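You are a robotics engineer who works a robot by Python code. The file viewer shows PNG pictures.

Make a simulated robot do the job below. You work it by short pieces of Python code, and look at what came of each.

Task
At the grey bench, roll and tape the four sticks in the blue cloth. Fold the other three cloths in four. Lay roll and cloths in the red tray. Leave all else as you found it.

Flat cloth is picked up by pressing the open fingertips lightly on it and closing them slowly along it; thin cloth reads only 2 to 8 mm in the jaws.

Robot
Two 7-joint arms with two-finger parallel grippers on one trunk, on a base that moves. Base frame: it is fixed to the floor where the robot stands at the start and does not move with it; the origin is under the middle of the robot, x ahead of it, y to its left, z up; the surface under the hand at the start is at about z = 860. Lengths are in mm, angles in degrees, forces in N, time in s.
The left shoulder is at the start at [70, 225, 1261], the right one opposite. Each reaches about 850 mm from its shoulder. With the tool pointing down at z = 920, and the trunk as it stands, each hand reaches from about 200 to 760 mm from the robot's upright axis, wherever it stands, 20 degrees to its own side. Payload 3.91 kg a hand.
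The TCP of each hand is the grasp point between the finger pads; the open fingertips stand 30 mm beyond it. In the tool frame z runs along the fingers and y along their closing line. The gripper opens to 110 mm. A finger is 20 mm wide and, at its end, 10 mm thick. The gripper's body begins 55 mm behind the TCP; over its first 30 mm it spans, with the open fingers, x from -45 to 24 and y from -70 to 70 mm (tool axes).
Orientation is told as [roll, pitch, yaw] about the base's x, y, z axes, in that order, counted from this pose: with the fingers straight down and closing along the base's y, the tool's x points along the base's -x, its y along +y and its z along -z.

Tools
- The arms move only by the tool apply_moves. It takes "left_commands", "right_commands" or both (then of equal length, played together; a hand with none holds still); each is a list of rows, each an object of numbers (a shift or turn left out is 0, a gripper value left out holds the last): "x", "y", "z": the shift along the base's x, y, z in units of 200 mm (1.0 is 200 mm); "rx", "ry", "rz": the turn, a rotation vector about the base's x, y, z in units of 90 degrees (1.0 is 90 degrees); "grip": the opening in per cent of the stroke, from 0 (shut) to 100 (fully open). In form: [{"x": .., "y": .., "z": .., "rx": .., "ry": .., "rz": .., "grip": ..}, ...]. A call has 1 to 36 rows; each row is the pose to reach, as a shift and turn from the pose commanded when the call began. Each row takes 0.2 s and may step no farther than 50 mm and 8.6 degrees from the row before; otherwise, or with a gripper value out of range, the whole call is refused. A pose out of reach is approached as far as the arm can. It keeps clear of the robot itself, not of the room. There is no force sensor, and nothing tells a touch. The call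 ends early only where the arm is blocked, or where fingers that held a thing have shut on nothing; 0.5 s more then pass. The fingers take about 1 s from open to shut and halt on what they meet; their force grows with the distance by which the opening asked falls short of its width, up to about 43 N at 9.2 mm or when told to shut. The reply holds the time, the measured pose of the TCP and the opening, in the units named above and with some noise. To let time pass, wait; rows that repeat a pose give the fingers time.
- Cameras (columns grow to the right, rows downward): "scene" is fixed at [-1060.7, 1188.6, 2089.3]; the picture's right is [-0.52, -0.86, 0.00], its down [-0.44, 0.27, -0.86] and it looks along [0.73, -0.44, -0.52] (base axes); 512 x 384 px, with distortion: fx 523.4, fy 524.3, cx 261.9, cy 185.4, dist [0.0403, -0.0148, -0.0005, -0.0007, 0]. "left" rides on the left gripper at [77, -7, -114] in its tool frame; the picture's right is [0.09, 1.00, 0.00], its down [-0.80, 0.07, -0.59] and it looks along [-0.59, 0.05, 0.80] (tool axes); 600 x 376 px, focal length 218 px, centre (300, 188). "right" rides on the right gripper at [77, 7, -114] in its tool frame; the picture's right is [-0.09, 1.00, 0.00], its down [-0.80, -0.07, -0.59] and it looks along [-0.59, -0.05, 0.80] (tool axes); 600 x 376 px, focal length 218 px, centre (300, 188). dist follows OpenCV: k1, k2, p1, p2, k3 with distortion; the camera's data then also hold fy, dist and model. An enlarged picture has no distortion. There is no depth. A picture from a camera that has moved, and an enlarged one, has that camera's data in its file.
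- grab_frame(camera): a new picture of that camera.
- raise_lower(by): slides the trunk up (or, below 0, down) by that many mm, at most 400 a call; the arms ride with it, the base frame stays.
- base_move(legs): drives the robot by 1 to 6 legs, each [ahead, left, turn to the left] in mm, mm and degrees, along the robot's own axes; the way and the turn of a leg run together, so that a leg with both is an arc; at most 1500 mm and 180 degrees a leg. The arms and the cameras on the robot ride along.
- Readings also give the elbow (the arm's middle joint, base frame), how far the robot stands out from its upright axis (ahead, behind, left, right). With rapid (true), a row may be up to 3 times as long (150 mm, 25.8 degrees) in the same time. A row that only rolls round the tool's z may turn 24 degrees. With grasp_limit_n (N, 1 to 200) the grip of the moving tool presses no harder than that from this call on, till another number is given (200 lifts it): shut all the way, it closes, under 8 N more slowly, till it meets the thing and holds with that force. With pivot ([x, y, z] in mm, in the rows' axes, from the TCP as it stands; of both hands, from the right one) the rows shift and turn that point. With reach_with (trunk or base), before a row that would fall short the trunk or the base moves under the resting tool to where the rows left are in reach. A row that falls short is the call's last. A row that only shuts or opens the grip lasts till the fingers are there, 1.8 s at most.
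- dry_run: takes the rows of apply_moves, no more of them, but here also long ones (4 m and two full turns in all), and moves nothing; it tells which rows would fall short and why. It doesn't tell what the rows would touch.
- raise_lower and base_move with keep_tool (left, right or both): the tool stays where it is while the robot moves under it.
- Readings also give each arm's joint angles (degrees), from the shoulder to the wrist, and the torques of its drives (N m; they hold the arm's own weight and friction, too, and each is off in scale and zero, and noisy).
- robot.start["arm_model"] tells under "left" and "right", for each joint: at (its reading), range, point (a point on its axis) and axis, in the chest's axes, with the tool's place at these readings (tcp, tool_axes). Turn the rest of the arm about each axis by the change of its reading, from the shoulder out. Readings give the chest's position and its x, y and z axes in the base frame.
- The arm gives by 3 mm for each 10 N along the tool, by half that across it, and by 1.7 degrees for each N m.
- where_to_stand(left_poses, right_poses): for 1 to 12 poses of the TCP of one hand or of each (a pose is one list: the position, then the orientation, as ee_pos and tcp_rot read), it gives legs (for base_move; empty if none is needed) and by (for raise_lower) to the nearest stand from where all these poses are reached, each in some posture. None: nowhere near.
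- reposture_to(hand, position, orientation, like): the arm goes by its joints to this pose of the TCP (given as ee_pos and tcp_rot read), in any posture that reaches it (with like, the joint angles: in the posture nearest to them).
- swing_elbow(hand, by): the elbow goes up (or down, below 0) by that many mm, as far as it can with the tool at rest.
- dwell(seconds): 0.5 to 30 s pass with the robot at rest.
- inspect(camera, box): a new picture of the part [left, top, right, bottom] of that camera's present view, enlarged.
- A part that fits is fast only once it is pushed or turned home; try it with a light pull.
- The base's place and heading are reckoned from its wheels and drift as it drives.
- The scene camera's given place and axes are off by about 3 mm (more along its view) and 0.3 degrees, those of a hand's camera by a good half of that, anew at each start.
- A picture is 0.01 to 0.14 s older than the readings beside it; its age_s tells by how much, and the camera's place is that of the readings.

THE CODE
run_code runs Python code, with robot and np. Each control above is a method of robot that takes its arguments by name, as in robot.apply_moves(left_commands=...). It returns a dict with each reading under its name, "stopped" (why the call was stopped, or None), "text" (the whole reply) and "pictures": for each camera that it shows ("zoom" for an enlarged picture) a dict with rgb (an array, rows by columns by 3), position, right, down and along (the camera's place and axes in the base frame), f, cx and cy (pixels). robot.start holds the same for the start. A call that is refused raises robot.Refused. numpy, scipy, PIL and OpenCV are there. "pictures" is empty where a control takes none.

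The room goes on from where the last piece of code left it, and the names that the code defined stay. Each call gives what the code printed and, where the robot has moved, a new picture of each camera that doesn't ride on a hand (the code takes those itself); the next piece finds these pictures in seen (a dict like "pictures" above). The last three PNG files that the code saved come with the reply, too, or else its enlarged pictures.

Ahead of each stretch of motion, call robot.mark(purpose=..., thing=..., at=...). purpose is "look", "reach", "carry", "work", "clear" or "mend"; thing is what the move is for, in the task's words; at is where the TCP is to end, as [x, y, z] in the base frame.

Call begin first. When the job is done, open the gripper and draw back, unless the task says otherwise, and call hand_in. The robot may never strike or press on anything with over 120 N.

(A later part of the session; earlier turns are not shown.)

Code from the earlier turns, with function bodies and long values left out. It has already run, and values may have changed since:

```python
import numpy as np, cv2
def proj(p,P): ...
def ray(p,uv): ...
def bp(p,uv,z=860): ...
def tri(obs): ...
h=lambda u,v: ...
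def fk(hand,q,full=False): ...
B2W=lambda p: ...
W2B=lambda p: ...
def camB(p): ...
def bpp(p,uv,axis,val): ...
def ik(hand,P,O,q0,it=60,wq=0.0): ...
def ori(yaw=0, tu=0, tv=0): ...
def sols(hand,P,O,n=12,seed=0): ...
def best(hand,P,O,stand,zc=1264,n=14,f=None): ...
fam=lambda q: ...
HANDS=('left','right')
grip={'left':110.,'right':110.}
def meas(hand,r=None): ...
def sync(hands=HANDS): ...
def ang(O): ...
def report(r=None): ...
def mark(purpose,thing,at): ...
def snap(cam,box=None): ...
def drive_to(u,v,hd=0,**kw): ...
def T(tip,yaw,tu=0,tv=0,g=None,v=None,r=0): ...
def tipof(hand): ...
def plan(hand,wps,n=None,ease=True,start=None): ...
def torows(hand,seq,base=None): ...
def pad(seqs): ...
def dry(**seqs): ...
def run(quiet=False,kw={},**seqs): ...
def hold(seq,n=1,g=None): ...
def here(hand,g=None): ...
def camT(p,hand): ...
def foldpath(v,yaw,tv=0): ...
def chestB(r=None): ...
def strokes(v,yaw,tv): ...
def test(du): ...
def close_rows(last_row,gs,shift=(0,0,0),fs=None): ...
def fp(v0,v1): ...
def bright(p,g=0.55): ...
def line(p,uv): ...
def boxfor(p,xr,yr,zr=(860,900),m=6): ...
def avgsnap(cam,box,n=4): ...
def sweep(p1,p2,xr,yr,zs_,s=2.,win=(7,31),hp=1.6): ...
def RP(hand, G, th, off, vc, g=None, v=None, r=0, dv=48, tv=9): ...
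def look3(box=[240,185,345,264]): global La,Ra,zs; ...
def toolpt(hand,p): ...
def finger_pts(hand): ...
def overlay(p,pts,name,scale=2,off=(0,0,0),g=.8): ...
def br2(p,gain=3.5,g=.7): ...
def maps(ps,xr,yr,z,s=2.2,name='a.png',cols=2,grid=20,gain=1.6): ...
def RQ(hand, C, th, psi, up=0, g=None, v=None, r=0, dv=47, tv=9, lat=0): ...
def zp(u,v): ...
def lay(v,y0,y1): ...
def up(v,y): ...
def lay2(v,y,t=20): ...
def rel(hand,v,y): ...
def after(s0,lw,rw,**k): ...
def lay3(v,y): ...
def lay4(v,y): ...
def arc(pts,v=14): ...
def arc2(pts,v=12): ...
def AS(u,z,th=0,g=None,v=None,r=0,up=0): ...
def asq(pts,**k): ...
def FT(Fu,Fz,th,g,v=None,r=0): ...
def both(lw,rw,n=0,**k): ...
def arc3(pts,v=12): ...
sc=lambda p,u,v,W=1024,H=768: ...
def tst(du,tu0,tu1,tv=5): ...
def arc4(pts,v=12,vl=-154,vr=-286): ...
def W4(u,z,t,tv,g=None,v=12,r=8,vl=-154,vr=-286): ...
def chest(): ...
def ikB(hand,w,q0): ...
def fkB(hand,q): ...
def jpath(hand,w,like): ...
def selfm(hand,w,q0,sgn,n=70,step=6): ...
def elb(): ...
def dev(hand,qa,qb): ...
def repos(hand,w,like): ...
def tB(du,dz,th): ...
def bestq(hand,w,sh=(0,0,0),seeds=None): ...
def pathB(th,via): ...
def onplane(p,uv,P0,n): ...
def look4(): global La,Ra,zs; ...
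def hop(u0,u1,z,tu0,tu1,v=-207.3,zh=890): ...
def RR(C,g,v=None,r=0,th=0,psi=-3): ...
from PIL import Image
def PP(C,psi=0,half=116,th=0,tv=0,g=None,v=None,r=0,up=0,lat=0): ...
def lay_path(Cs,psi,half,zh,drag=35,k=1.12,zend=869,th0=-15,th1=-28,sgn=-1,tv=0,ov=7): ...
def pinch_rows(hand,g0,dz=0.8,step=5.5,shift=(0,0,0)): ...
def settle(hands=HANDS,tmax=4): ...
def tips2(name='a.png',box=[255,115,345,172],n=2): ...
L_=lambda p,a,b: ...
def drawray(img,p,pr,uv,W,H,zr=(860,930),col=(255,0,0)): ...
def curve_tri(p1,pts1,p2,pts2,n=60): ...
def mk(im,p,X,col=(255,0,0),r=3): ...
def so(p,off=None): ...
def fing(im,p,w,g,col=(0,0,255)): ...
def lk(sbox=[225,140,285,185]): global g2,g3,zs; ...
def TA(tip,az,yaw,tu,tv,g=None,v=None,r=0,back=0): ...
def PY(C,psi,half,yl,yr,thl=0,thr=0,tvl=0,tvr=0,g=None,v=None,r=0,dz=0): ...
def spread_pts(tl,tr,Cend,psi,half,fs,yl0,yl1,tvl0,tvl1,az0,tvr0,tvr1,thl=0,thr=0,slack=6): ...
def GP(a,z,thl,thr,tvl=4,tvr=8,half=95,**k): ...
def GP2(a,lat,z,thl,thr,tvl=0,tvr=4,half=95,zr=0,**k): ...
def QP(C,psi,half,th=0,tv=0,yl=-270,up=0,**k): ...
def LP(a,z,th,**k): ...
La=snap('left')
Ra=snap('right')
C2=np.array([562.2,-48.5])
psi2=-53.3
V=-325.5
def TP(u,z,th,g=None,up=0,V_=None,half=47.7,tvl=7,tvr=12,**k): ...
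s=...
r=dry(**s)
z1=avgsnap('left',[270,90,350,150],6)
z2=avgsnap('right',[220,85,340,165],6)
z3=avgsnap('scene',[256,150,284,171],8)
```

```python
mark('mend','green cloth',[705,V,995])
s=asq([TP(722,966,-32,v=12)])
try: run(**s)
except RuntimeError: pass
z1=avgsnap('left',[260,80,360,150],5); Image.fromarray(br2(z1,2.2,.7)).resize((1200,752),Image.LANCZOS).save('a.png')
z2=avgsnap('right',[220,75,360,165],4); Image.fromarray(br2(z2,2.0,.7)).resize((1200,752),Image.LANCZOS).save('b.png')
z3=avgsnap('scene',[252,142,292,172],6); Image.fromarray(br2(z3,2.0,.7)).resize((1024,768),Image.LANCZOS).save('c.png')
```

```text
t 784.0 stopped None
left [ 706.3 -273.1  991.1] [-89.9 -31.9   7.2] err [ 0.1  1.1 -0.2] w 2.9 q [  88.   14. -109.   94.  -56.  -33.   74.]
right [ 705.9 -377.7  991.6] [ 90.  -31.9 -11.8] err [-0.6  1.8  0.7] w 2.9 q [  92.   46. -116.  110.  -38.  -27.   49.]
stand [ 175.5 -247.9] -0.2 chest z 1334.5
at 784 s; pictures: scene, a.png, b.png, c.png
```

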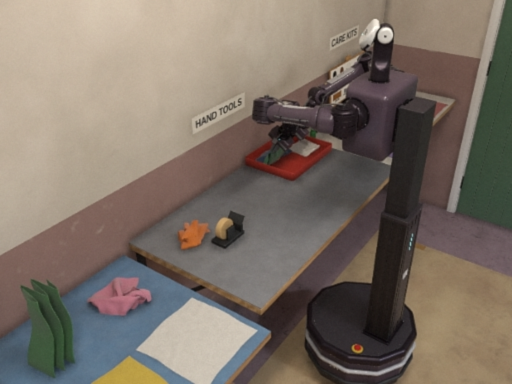

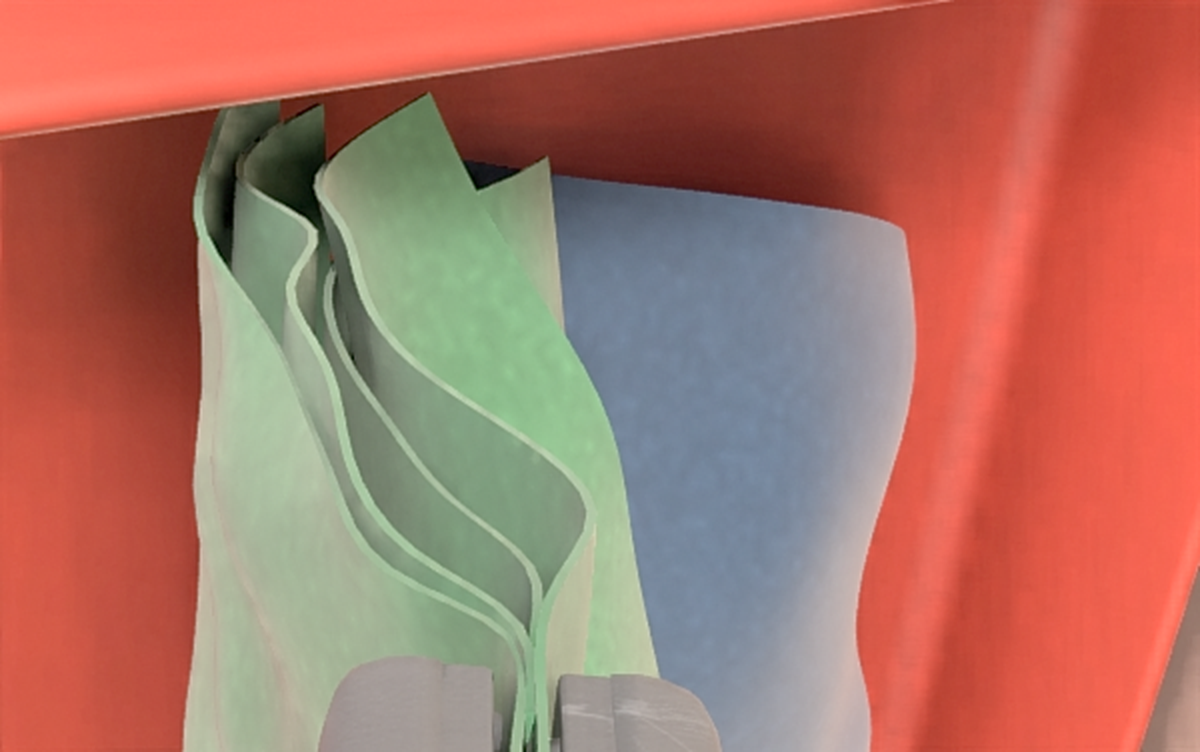

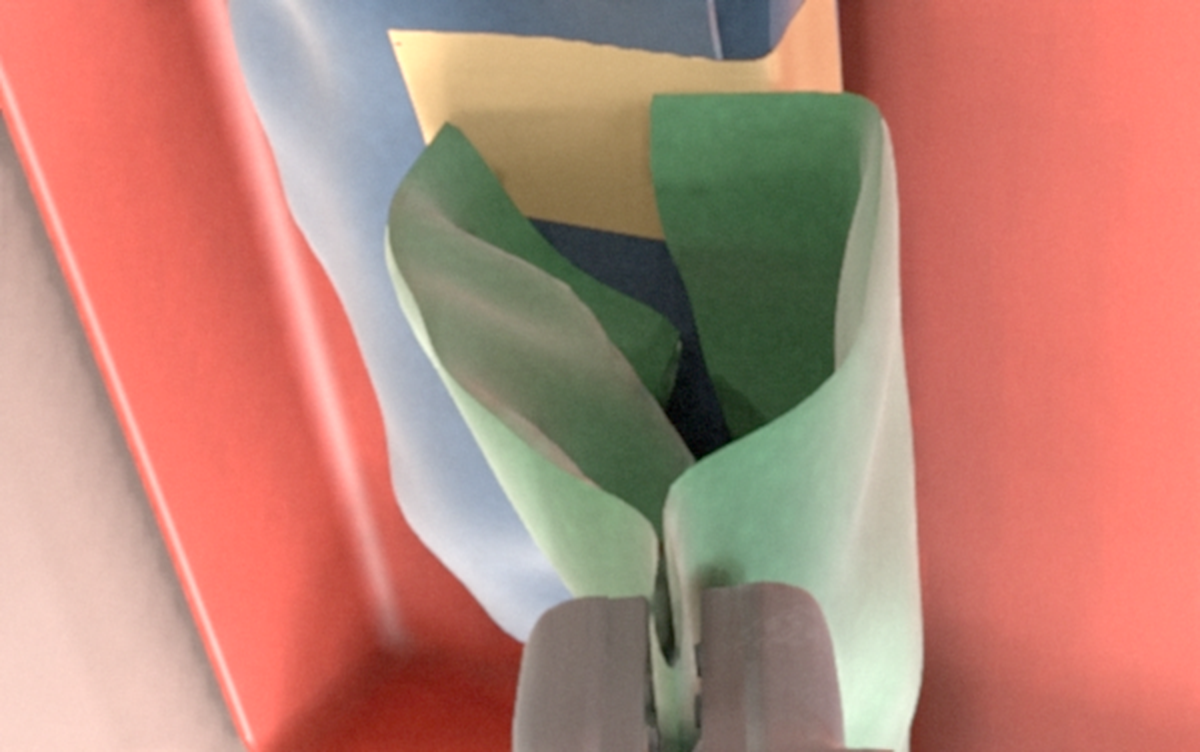

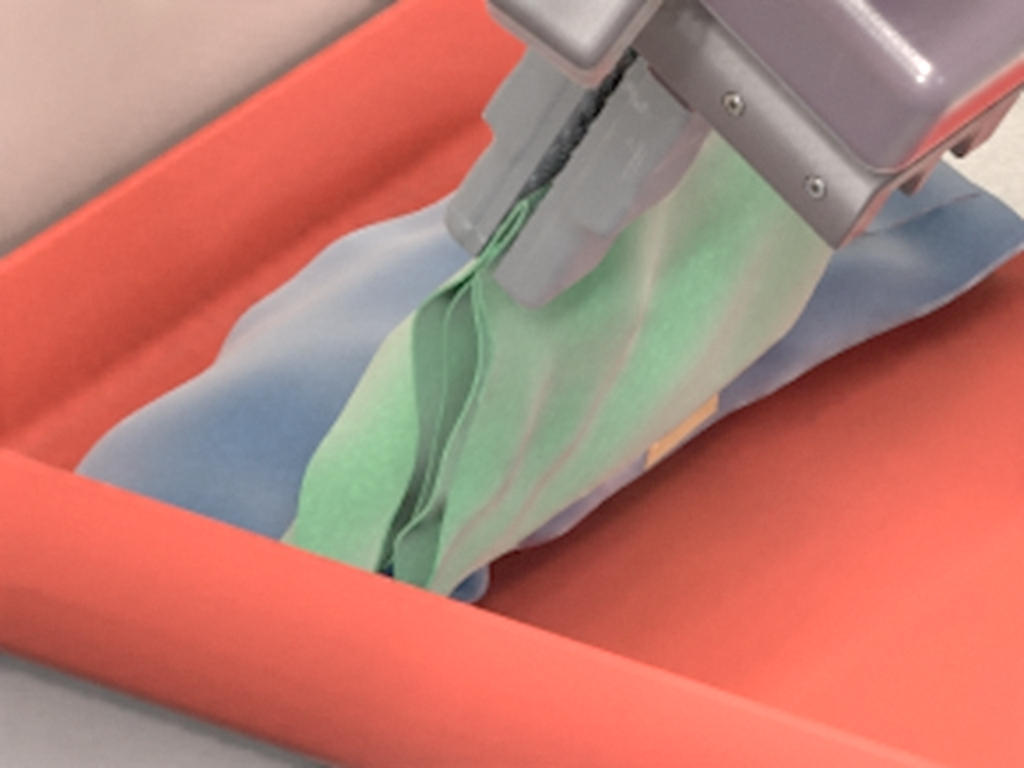

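```python
mark('carry','green cloth',[626,V,906])
s=asq([TP(690,944,-29,r=10,v=13),TP(660,912,-23,r=10,v=13),TP(634,878,-15,v=12)]); r=dry(**s)
if 'every row' in r['text']:
    try: run(**s)
    except RuntimeError: pass
look3([240,126,320,186])
```

```text
11 rows: every row is in reach
t 787.4 stopped None
left [ 626.4 -273.4  907. ] [-90.1 -15.2   7.2] err [0.1 0.7 0.2] w 2.9 q [  79.   13. -110.   92.  -56.  -25.   74.]
right [ 626.1 -377.6  906.9] [ 89.9 -15.  -12. ] err [-0.4  1.8  0.6] w 2.9 q [  84.   44. -118.  107.  -41.  -20.   54.]
stand [ 175.5 -247.9] -0.2 chest z 1336.0
at 787 s; pictures: scene, a.png, b.png, c.png
```

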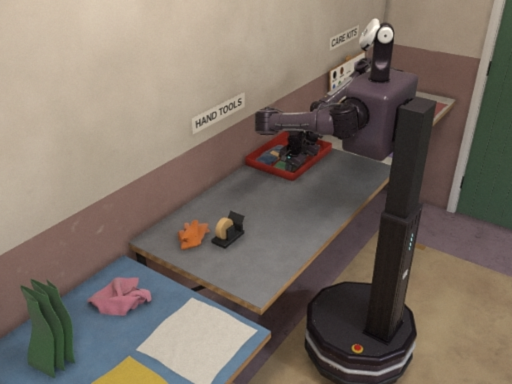

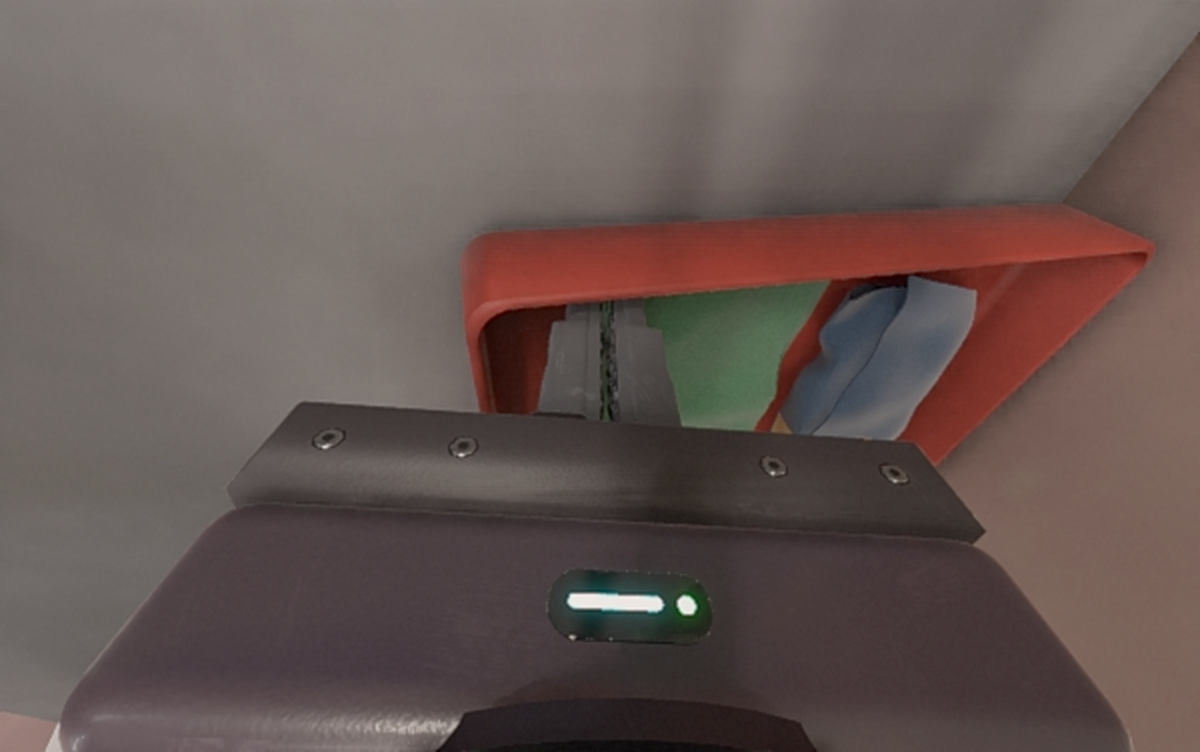

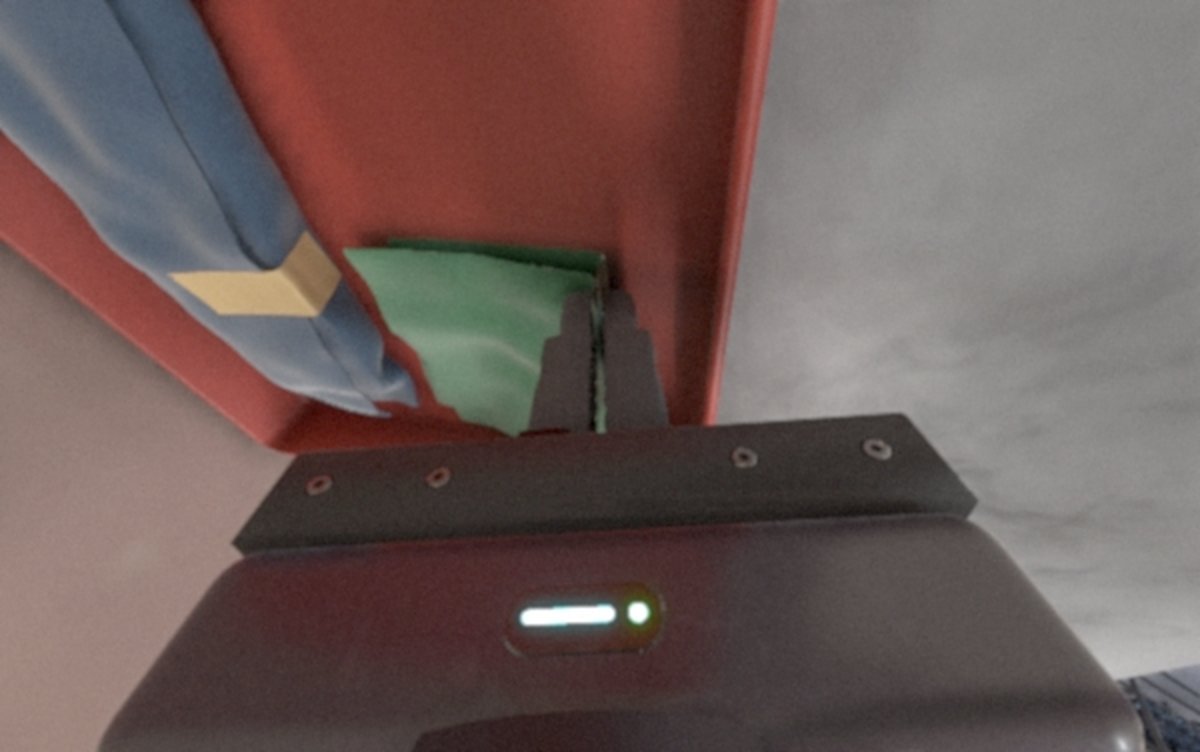

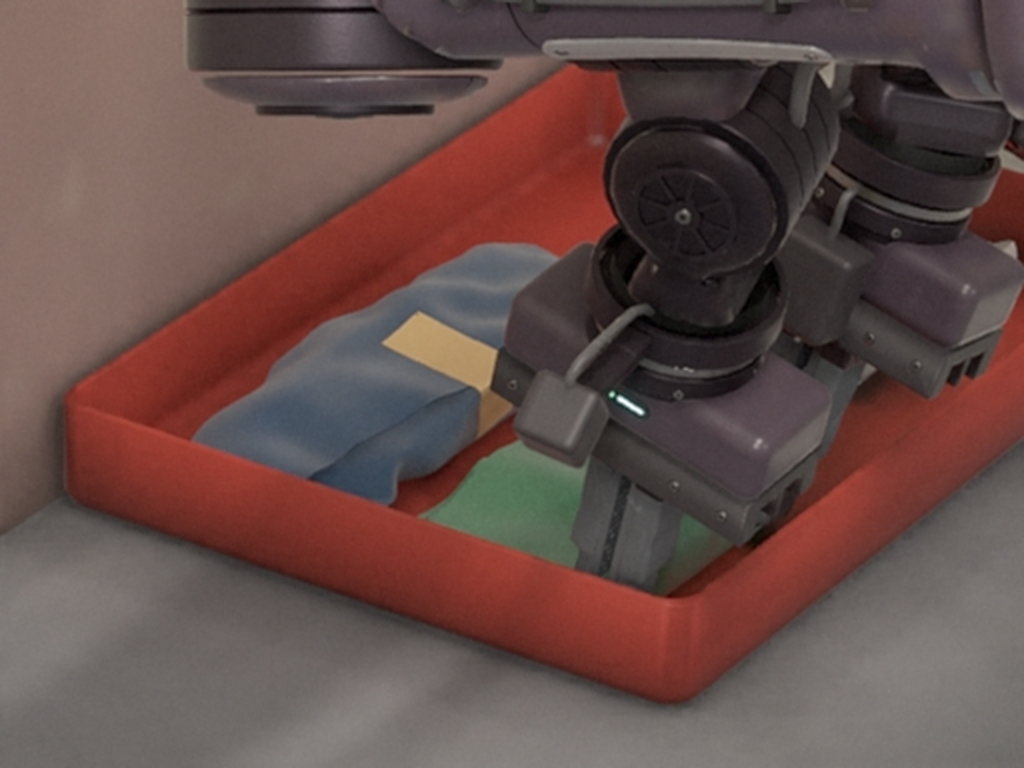

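```python
mark('clear','green cloth',[630,V,990])
for k in HANDS: grip[k]=3.
s=asq([TP(634,878.5,-14,g=20)],n=1)
s=after(s,*[list(x) for x in zip(TP(629,893,-7,g=20,v=10,r=5),TP(621,913,-3,g=20,v=12,r=8),TP(635,965,-5,g=40,V_=V+5,half=50))])
r=dry(**s)
try: run(**s,kw=dict(grasp_limit_n=200))
except RuntimeError: pass
look3([240,126,320,186])
maps([La,Ra],(580,780),(-430,-230),868,s=3.3,gain=1.2,name='b.png')
```

```text
7 rows: every row is in reach
t 789.2 stopped None
left [ 633.4 -266.5  995.4] [-90.2  -4.7   6.9] err [1.  0.4 0.7] w 39.9 q [  87.   16. -101.   93.  -71.   -7.   76.]
right [ 632.4 -375.1  994.5] [ 89.8  -4.8 -12.1] err [-0.   1.6  0.3] w 39.9 q [  94.   44. -112.  108.  -58.   -2.   63.]
stand [ 175.5 -247.9] -0.2 chest z 1336.6
at 789 s; pictures: scene, a.png, c.png, b.png
```

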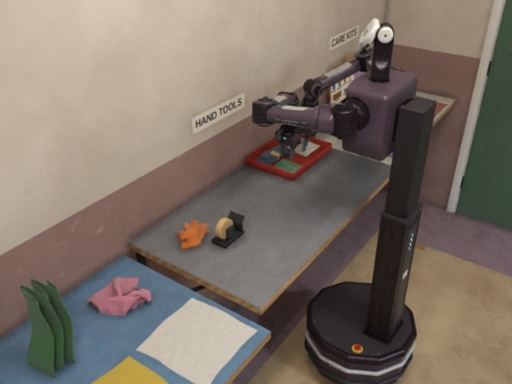

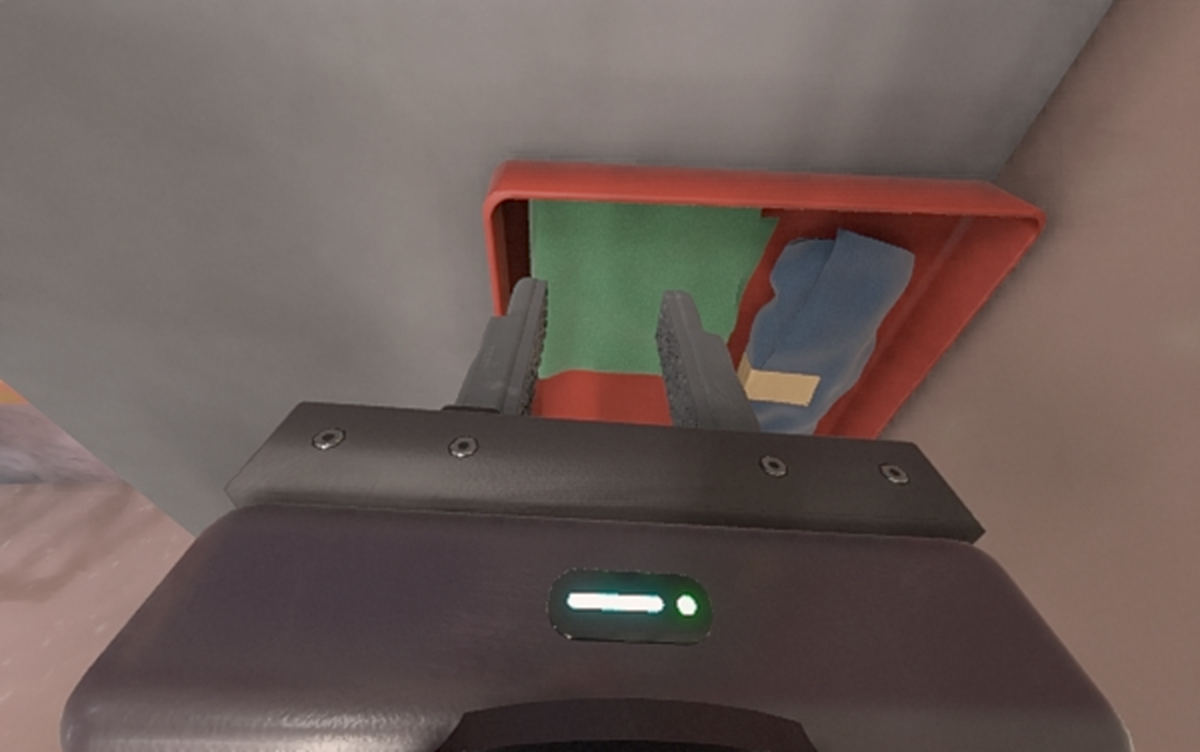

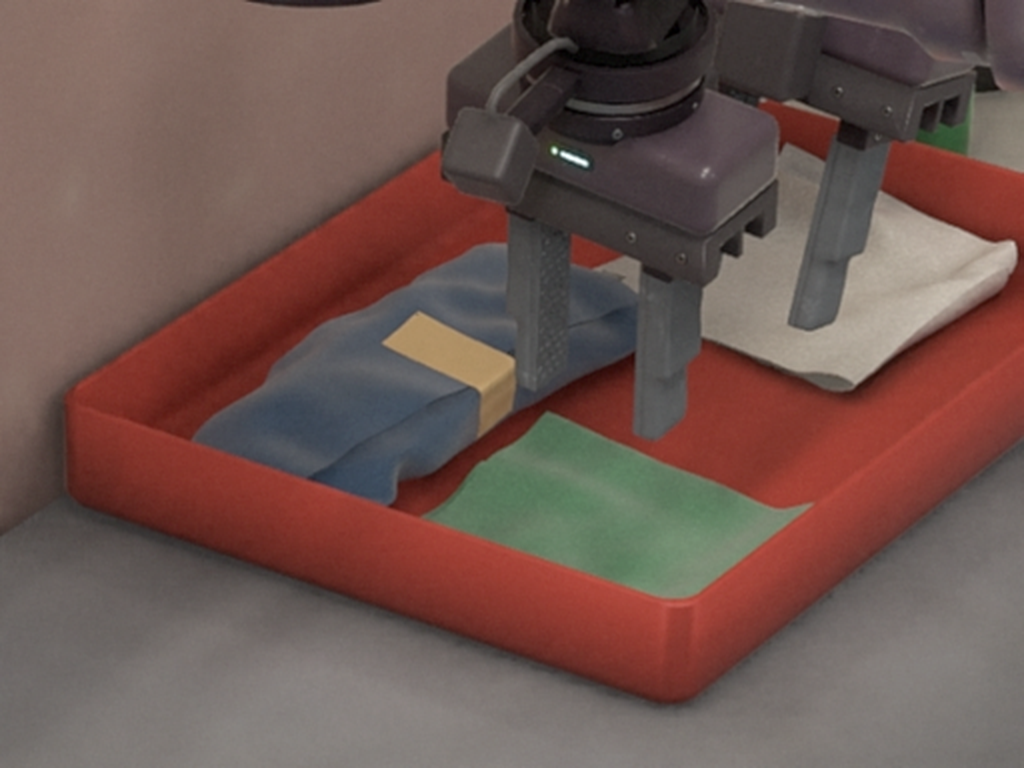

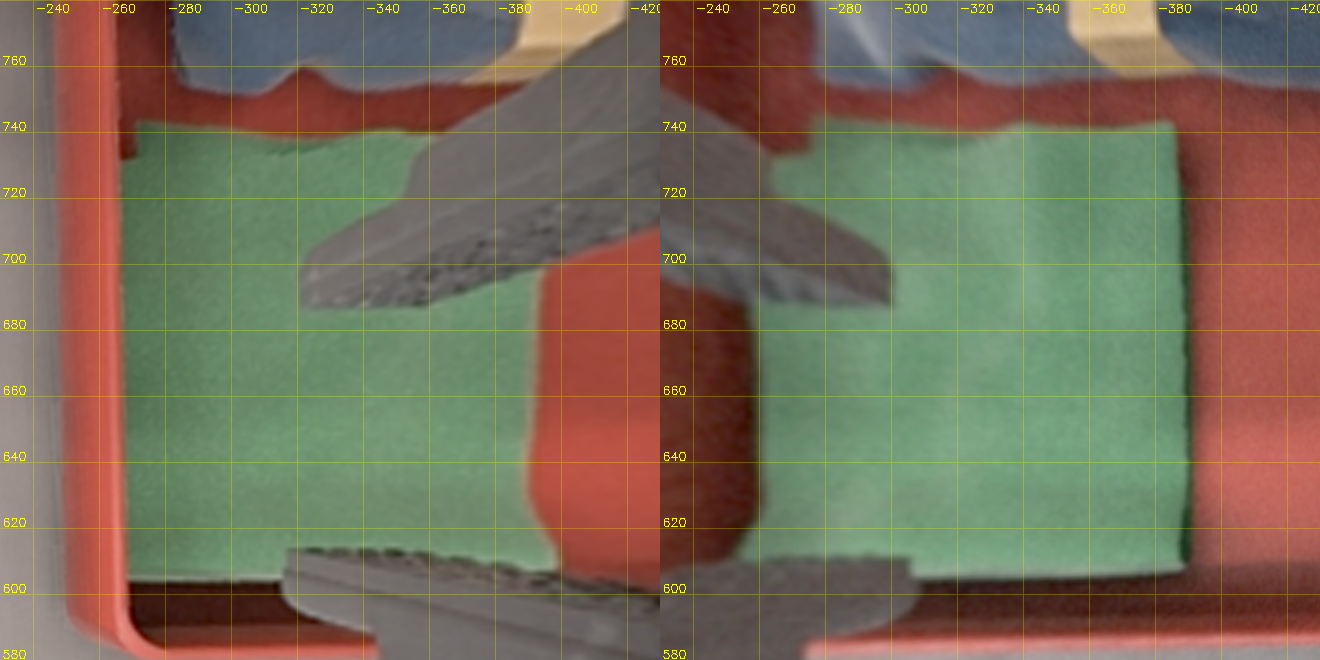

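```python
mark('reach','orange cloth',[690,340,1035])
s=asq([TP(672,1005,-6,g=60,V_=-280,half=62,tvl=6,tvr=8)])
run(**s,quiet=True)
drive_to(185,375)
OB=[150,170,250,254]
look3(OB)
```

```text
t 795.0 stopped None
left [ 672.   411.2 1034. ] [-89.   -6.1   6.1] err [0. 0. 0.] w 59.8 q [  92.   22. -100.   94.  -73.   -2.   72.]
right [ 673.8  281.4 1035.1] [91.  -5.9 -7.9] err [0. 0. 0.] w 60.1 q [  99.   34. -109.  101.  -65.    2.   66.]
stand [177.2 371. ] 0.6 chest z 1335.6
at 795 s; pictures: scene, a.png, b.png, c.png
```

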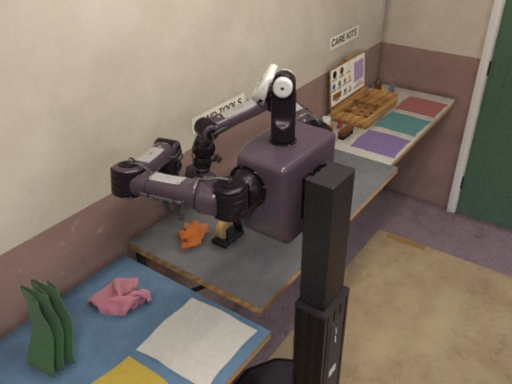

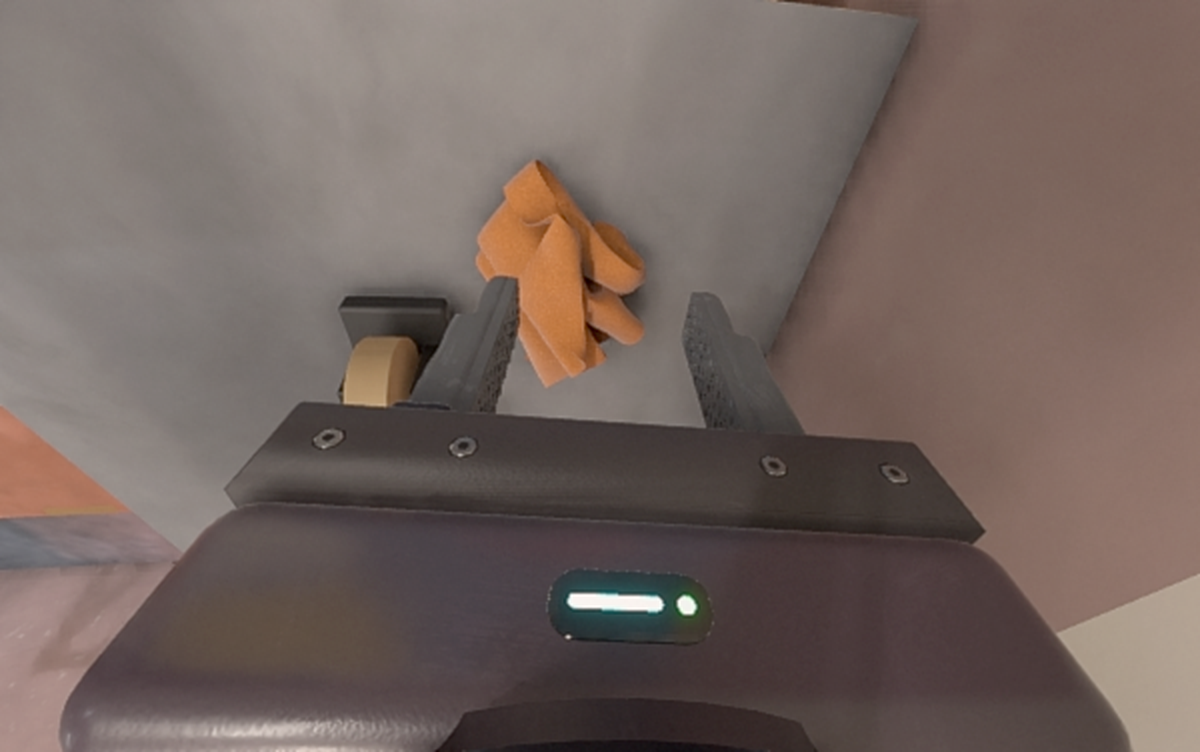

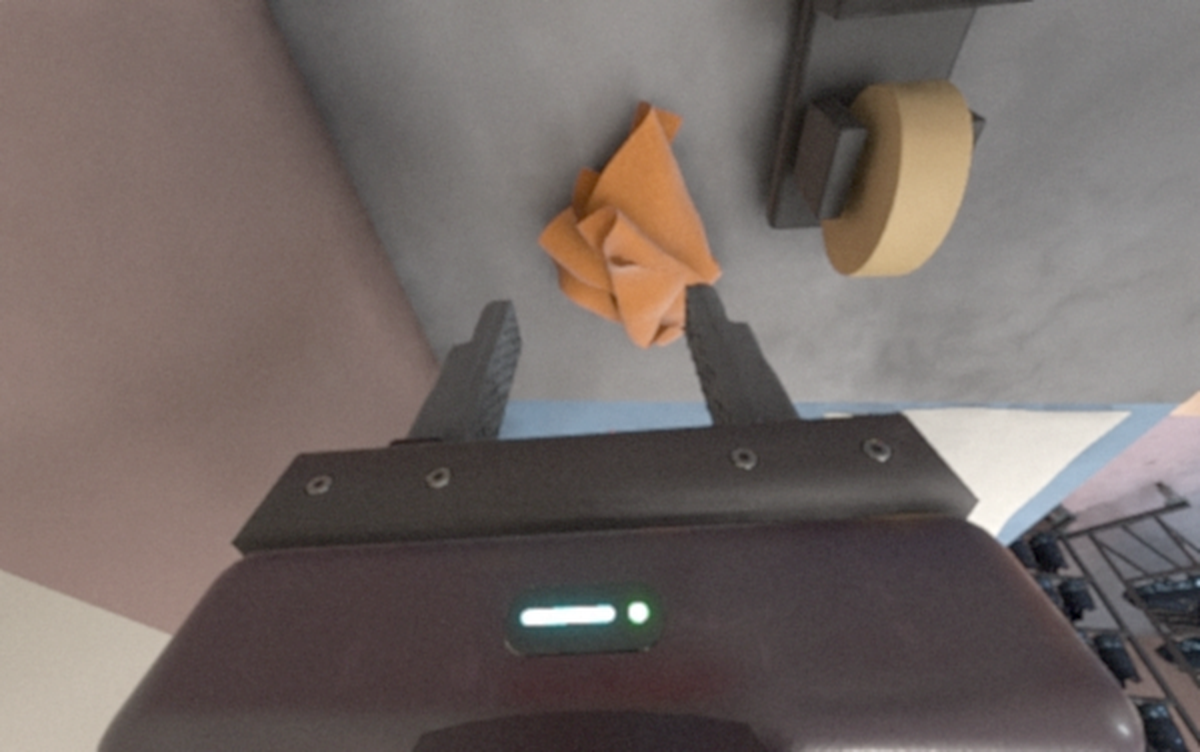

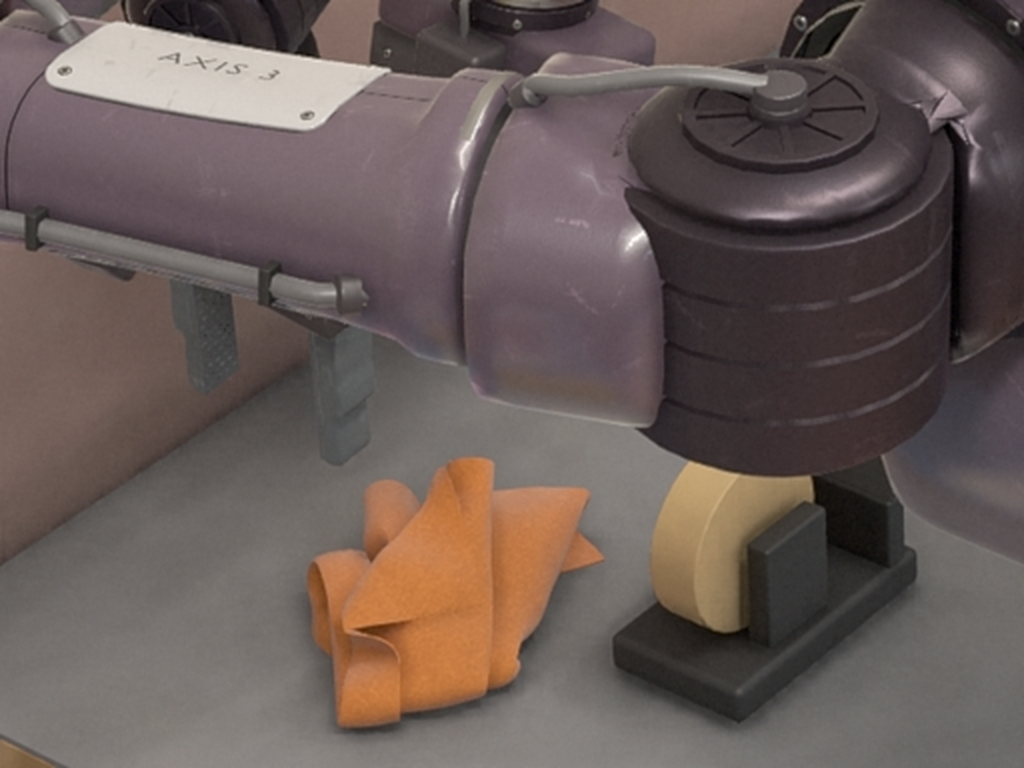

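```python
ol=avgsnap('left',[195,72,365,198],8); print(ol['rgb'].shape); Image.fromarray(br2(ol,1.25,1.0)).resize((1200,752),Image.LANCZOS).save('a.png')
orr=avgsnap('right',[225,45,405,178],8); Image.fromarray(br2(orr,1.2,1.0)).resize((1200,752),Image.LANCZOS).save('b.png')
zo=avgsnap('scene',[174,216,216,252],10); Image.fromarray(br2(zo,1.25,1.0)).resize((1024,768),Image.LANCZOS).save('c.png')
```

```text
(376, 600, 3)
at 795 s; pictures: a.png, b.png, c.png
```

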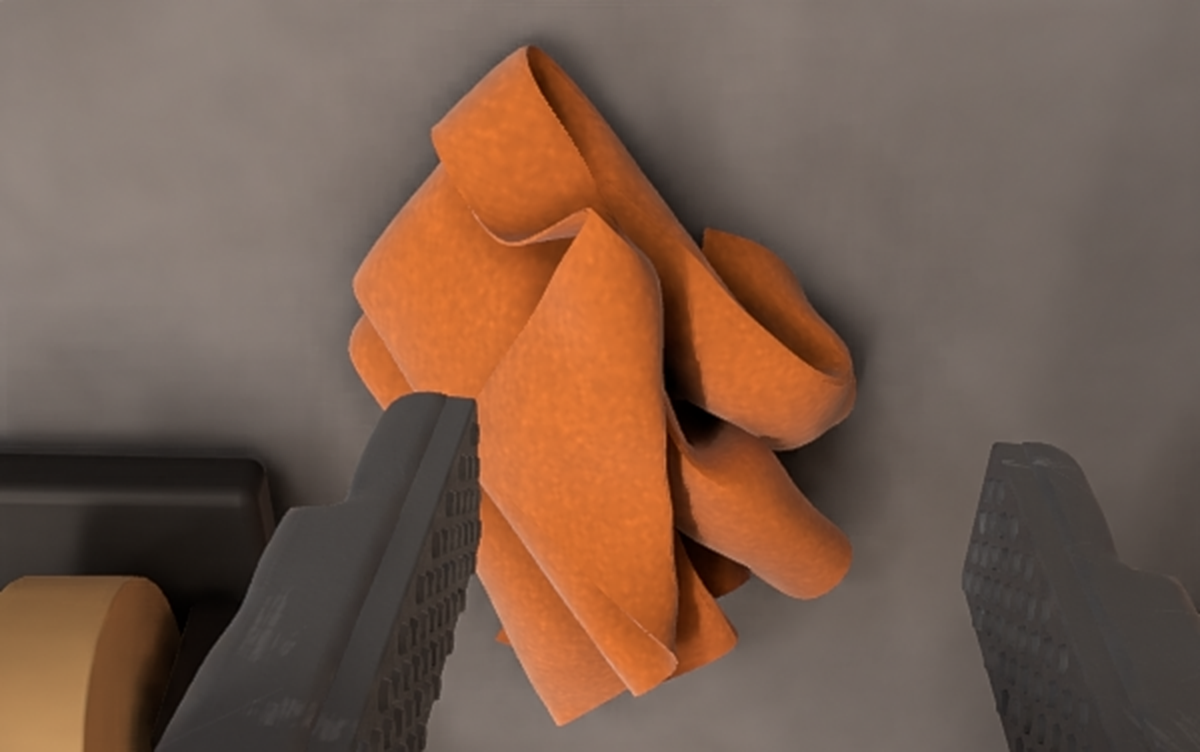

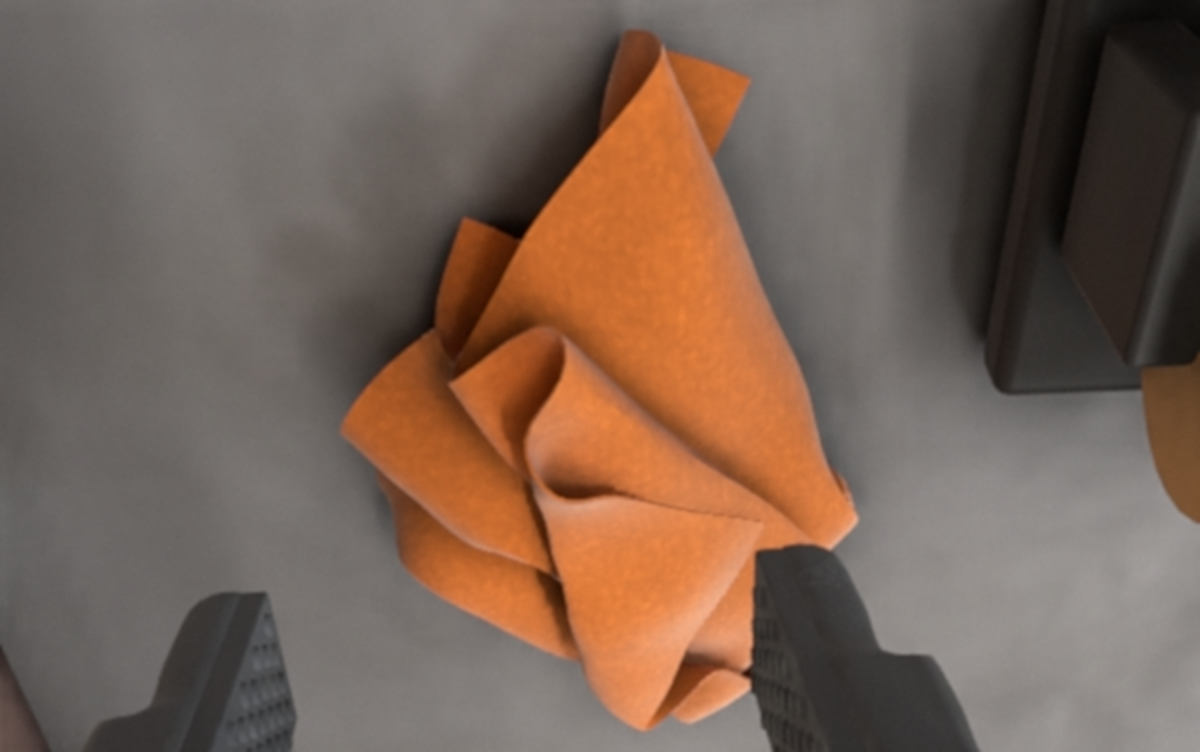

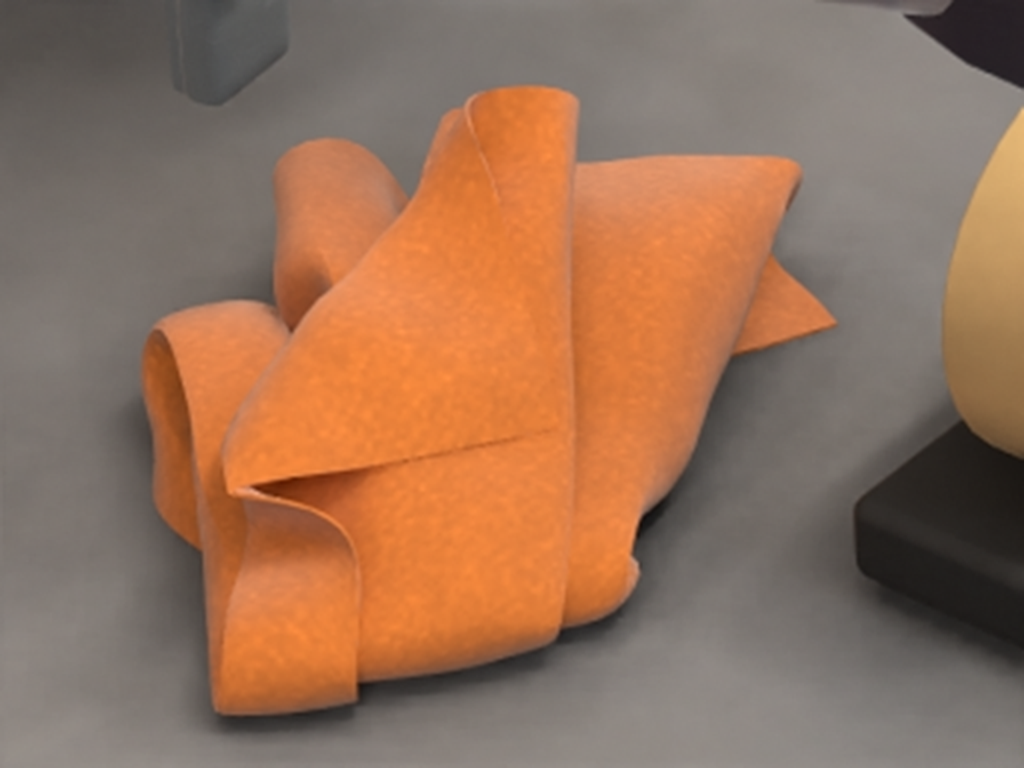

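```python
S_=lambda p,a,b: sc(p,a,b,1024,768)
Eo=bp(orr,L_(orr,750,79),861.5); Es=bp(zo,S_(zo,836,324),861.5); print(Eo,Es,Eo-Es)
Hh=bp(ol,L_(ol,706,228),861.5); print('H',Hh)
db=bp(orr,L_(orr,1000,392),860); print('disp',db,bp(orr,L_(orr,1000,392),875))
print('looptop LR',tri([(ol,L_(ol,560,725)),(orr,L_(orr,664,48))]))
print('F',tri([(ol,L_(ol,478,398)),(orr,L_(orr,762,522))]))
print('peak',tri([(ol,L_(ol,636,695)),(orr,L_(orr,560,333))]),tri([(ol,L_(ol,676,662)),(orr,L_(orr,532,450))]))
print('p2',tri([(ol,L_(ol,590,210)),(orr,L_(orr,648,728))]))
print('G',tri([(ol,L_(ol,737,640)),(orr,L_(orr,450,382))]),tri([(ol,L_(ol,737,640)),(orr,L_(orr,465,218))]),bp(orr,L_(orr,465,218),861.5))
o2=avgsnap('right',[290,42,355,90],8); Image.fromarray(br2(o2,1.3,.9)).resize((1200,752),Image.LANCZOS).save('b.png')
o3=avgsnap('scene',[196,216,216,236],12); Image.fromarray(br2(o3,1.25,1.0)).resize((1024,768),Image.LANCZOS).save('c.png')
maps([orr],(500,760),(160,450),875,s=3,gain=1.1,cols=1,name='a.png')
```

```text
[641.6 259.5 861.5] [650.  248.5 861.5] [-8.3 11.   0. ]
H [687.5 381.6 861.5]
disp [581.2 326.1 860. ] [585.3 318.7 875. ]
looptop LR (array([658.4, 248.7, 882. ]), [array([-0.2,  0. ]), array([-0.3, -0. ])])
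F (array([636.2, 347.3, 879.7]), [array([-4.8,  0.1]), array([-4.6, -0. ])])
peak (array([676.2, 287.4, 911.1]), [array([1.1, 0.1]), array([ 1.4, -0.1])]) (array([682.7, 306.2, 920.1]), [array([-0.9, -0.1]), array([-1. ,  0.1])])
p2 (array([660.5, 397.9, 895.1]), [array([-1.1, -0. ]), array([-0.8,  0. ])])
G (array([699.5, 299.6, 904.4]), [array([0.2, 0. ]), array([ 0.3, -0.1])]) (array([701.1, 277.8, 878.5]), [array([-6.5, -0.6]), array([-8.5,  1.1])]) [700.3 283.3 861.5]
at 795 s; pictures: b.png, c.png, a.png
```

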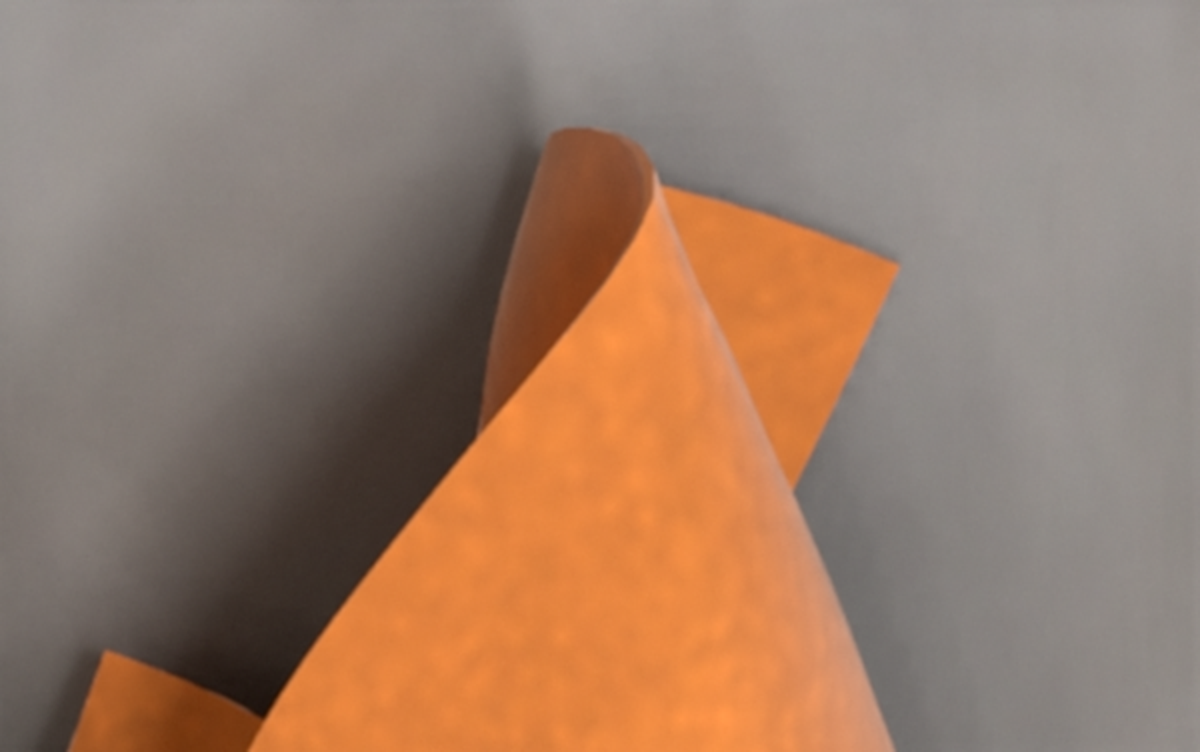

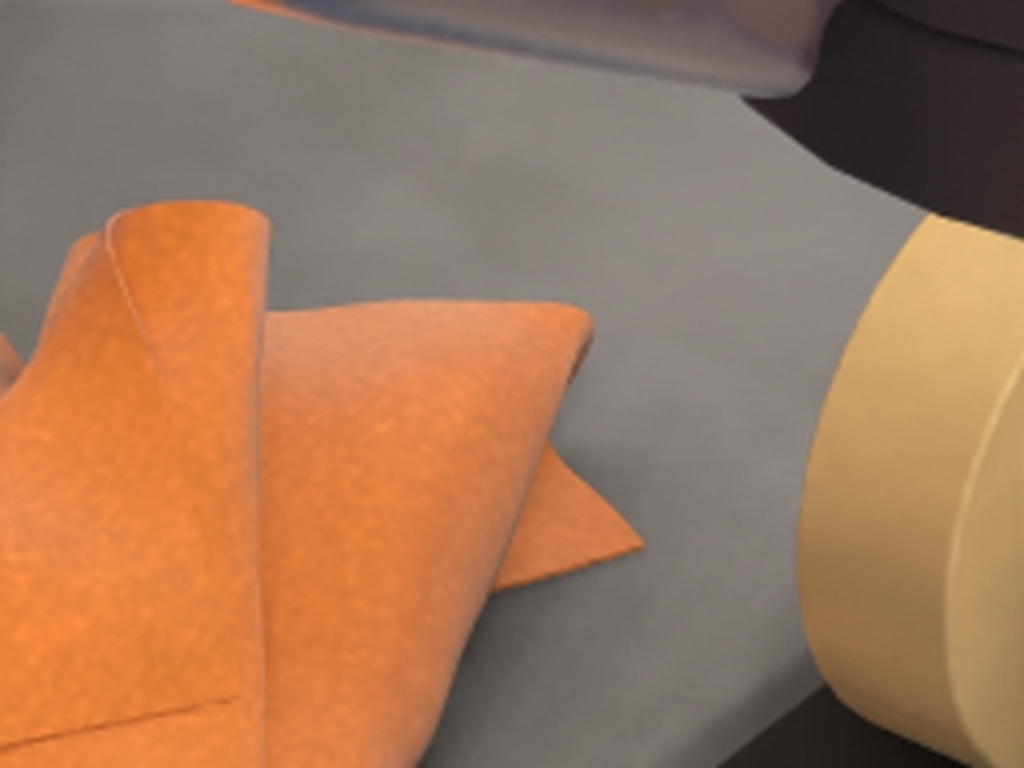

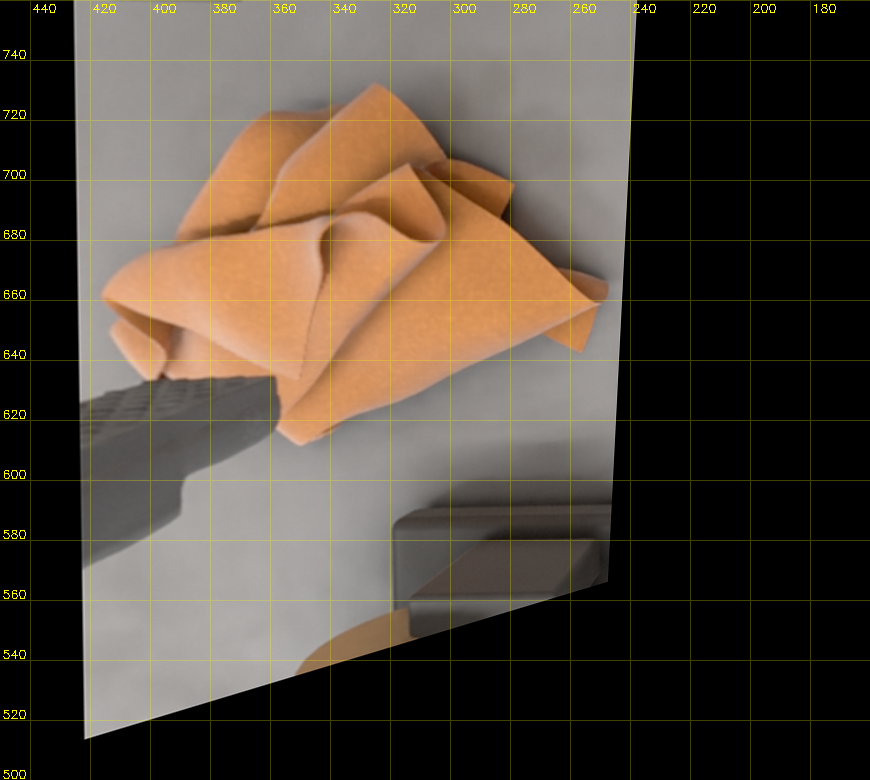

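```python
sync()
Gp=np.array([660,261.5,863.8])
mark('reach','orange cloth',Gp+[5,0,30])
s=both([T([670,300,965],-90,4,4,g=34,r=40),T(Gp+[7,1,48],-90,8,2,g=28)],[T([668,160,1025],90,-4,-12,g=60,r=40),T([655,85,1030],90,0,-25,g=60)])
r=dry(**s)
if 'every row' in r['text']: run(**s)
ol2=avgsnap('left',[230,90,390,200],5); im=Image.fromarray(br2(ol2,1.3,.9)).resize((1200,752),Image.LANCZOS); fing(im,ol2,T(Gp,-90,8,2),28); mk(im,ol2,Eo,(0,255,0)); mk(im,ol2,[658.4,248.7,882],(0,255,0)); im.save('a.png')
or2=avgsnap('right',[220,100,400,215],5); im=Image.fromarray(br2(or2,1.3,.9)).resize((1200,752),Image.LANCZOS); fing(im,or2,T(Gp,-90,8,2),28); im.save('b.png')
zs=avgsnap('scene',[170,190,260,258],2); Image.fromarray(br2(zs,1.3,.8)).resize((1024,768),Image.LANCZOS).save('c.png')
```

```text
6 rows: every row is in reach
t 797.3 stopped None
left [671.3 261.9 943. ] [-90.1   8.    2. ] err [ 0.1 -1.7  1.5] w 29.4 q [  82.  -21. -115.   38.  -72.   21.   61.]
right [ 654.1   69.2 1057.1] [ 89.7  -0.2 -24.8] err [-0.9 -3.1 -0.1] w 60.1 q [ 101.   69. -111.   97.  -67.   24.   31.]
stand [177.1 371.1] 0.6 chest z 1338.1
at 797 s; pictures: scene, a.png, b.png, c.png
```

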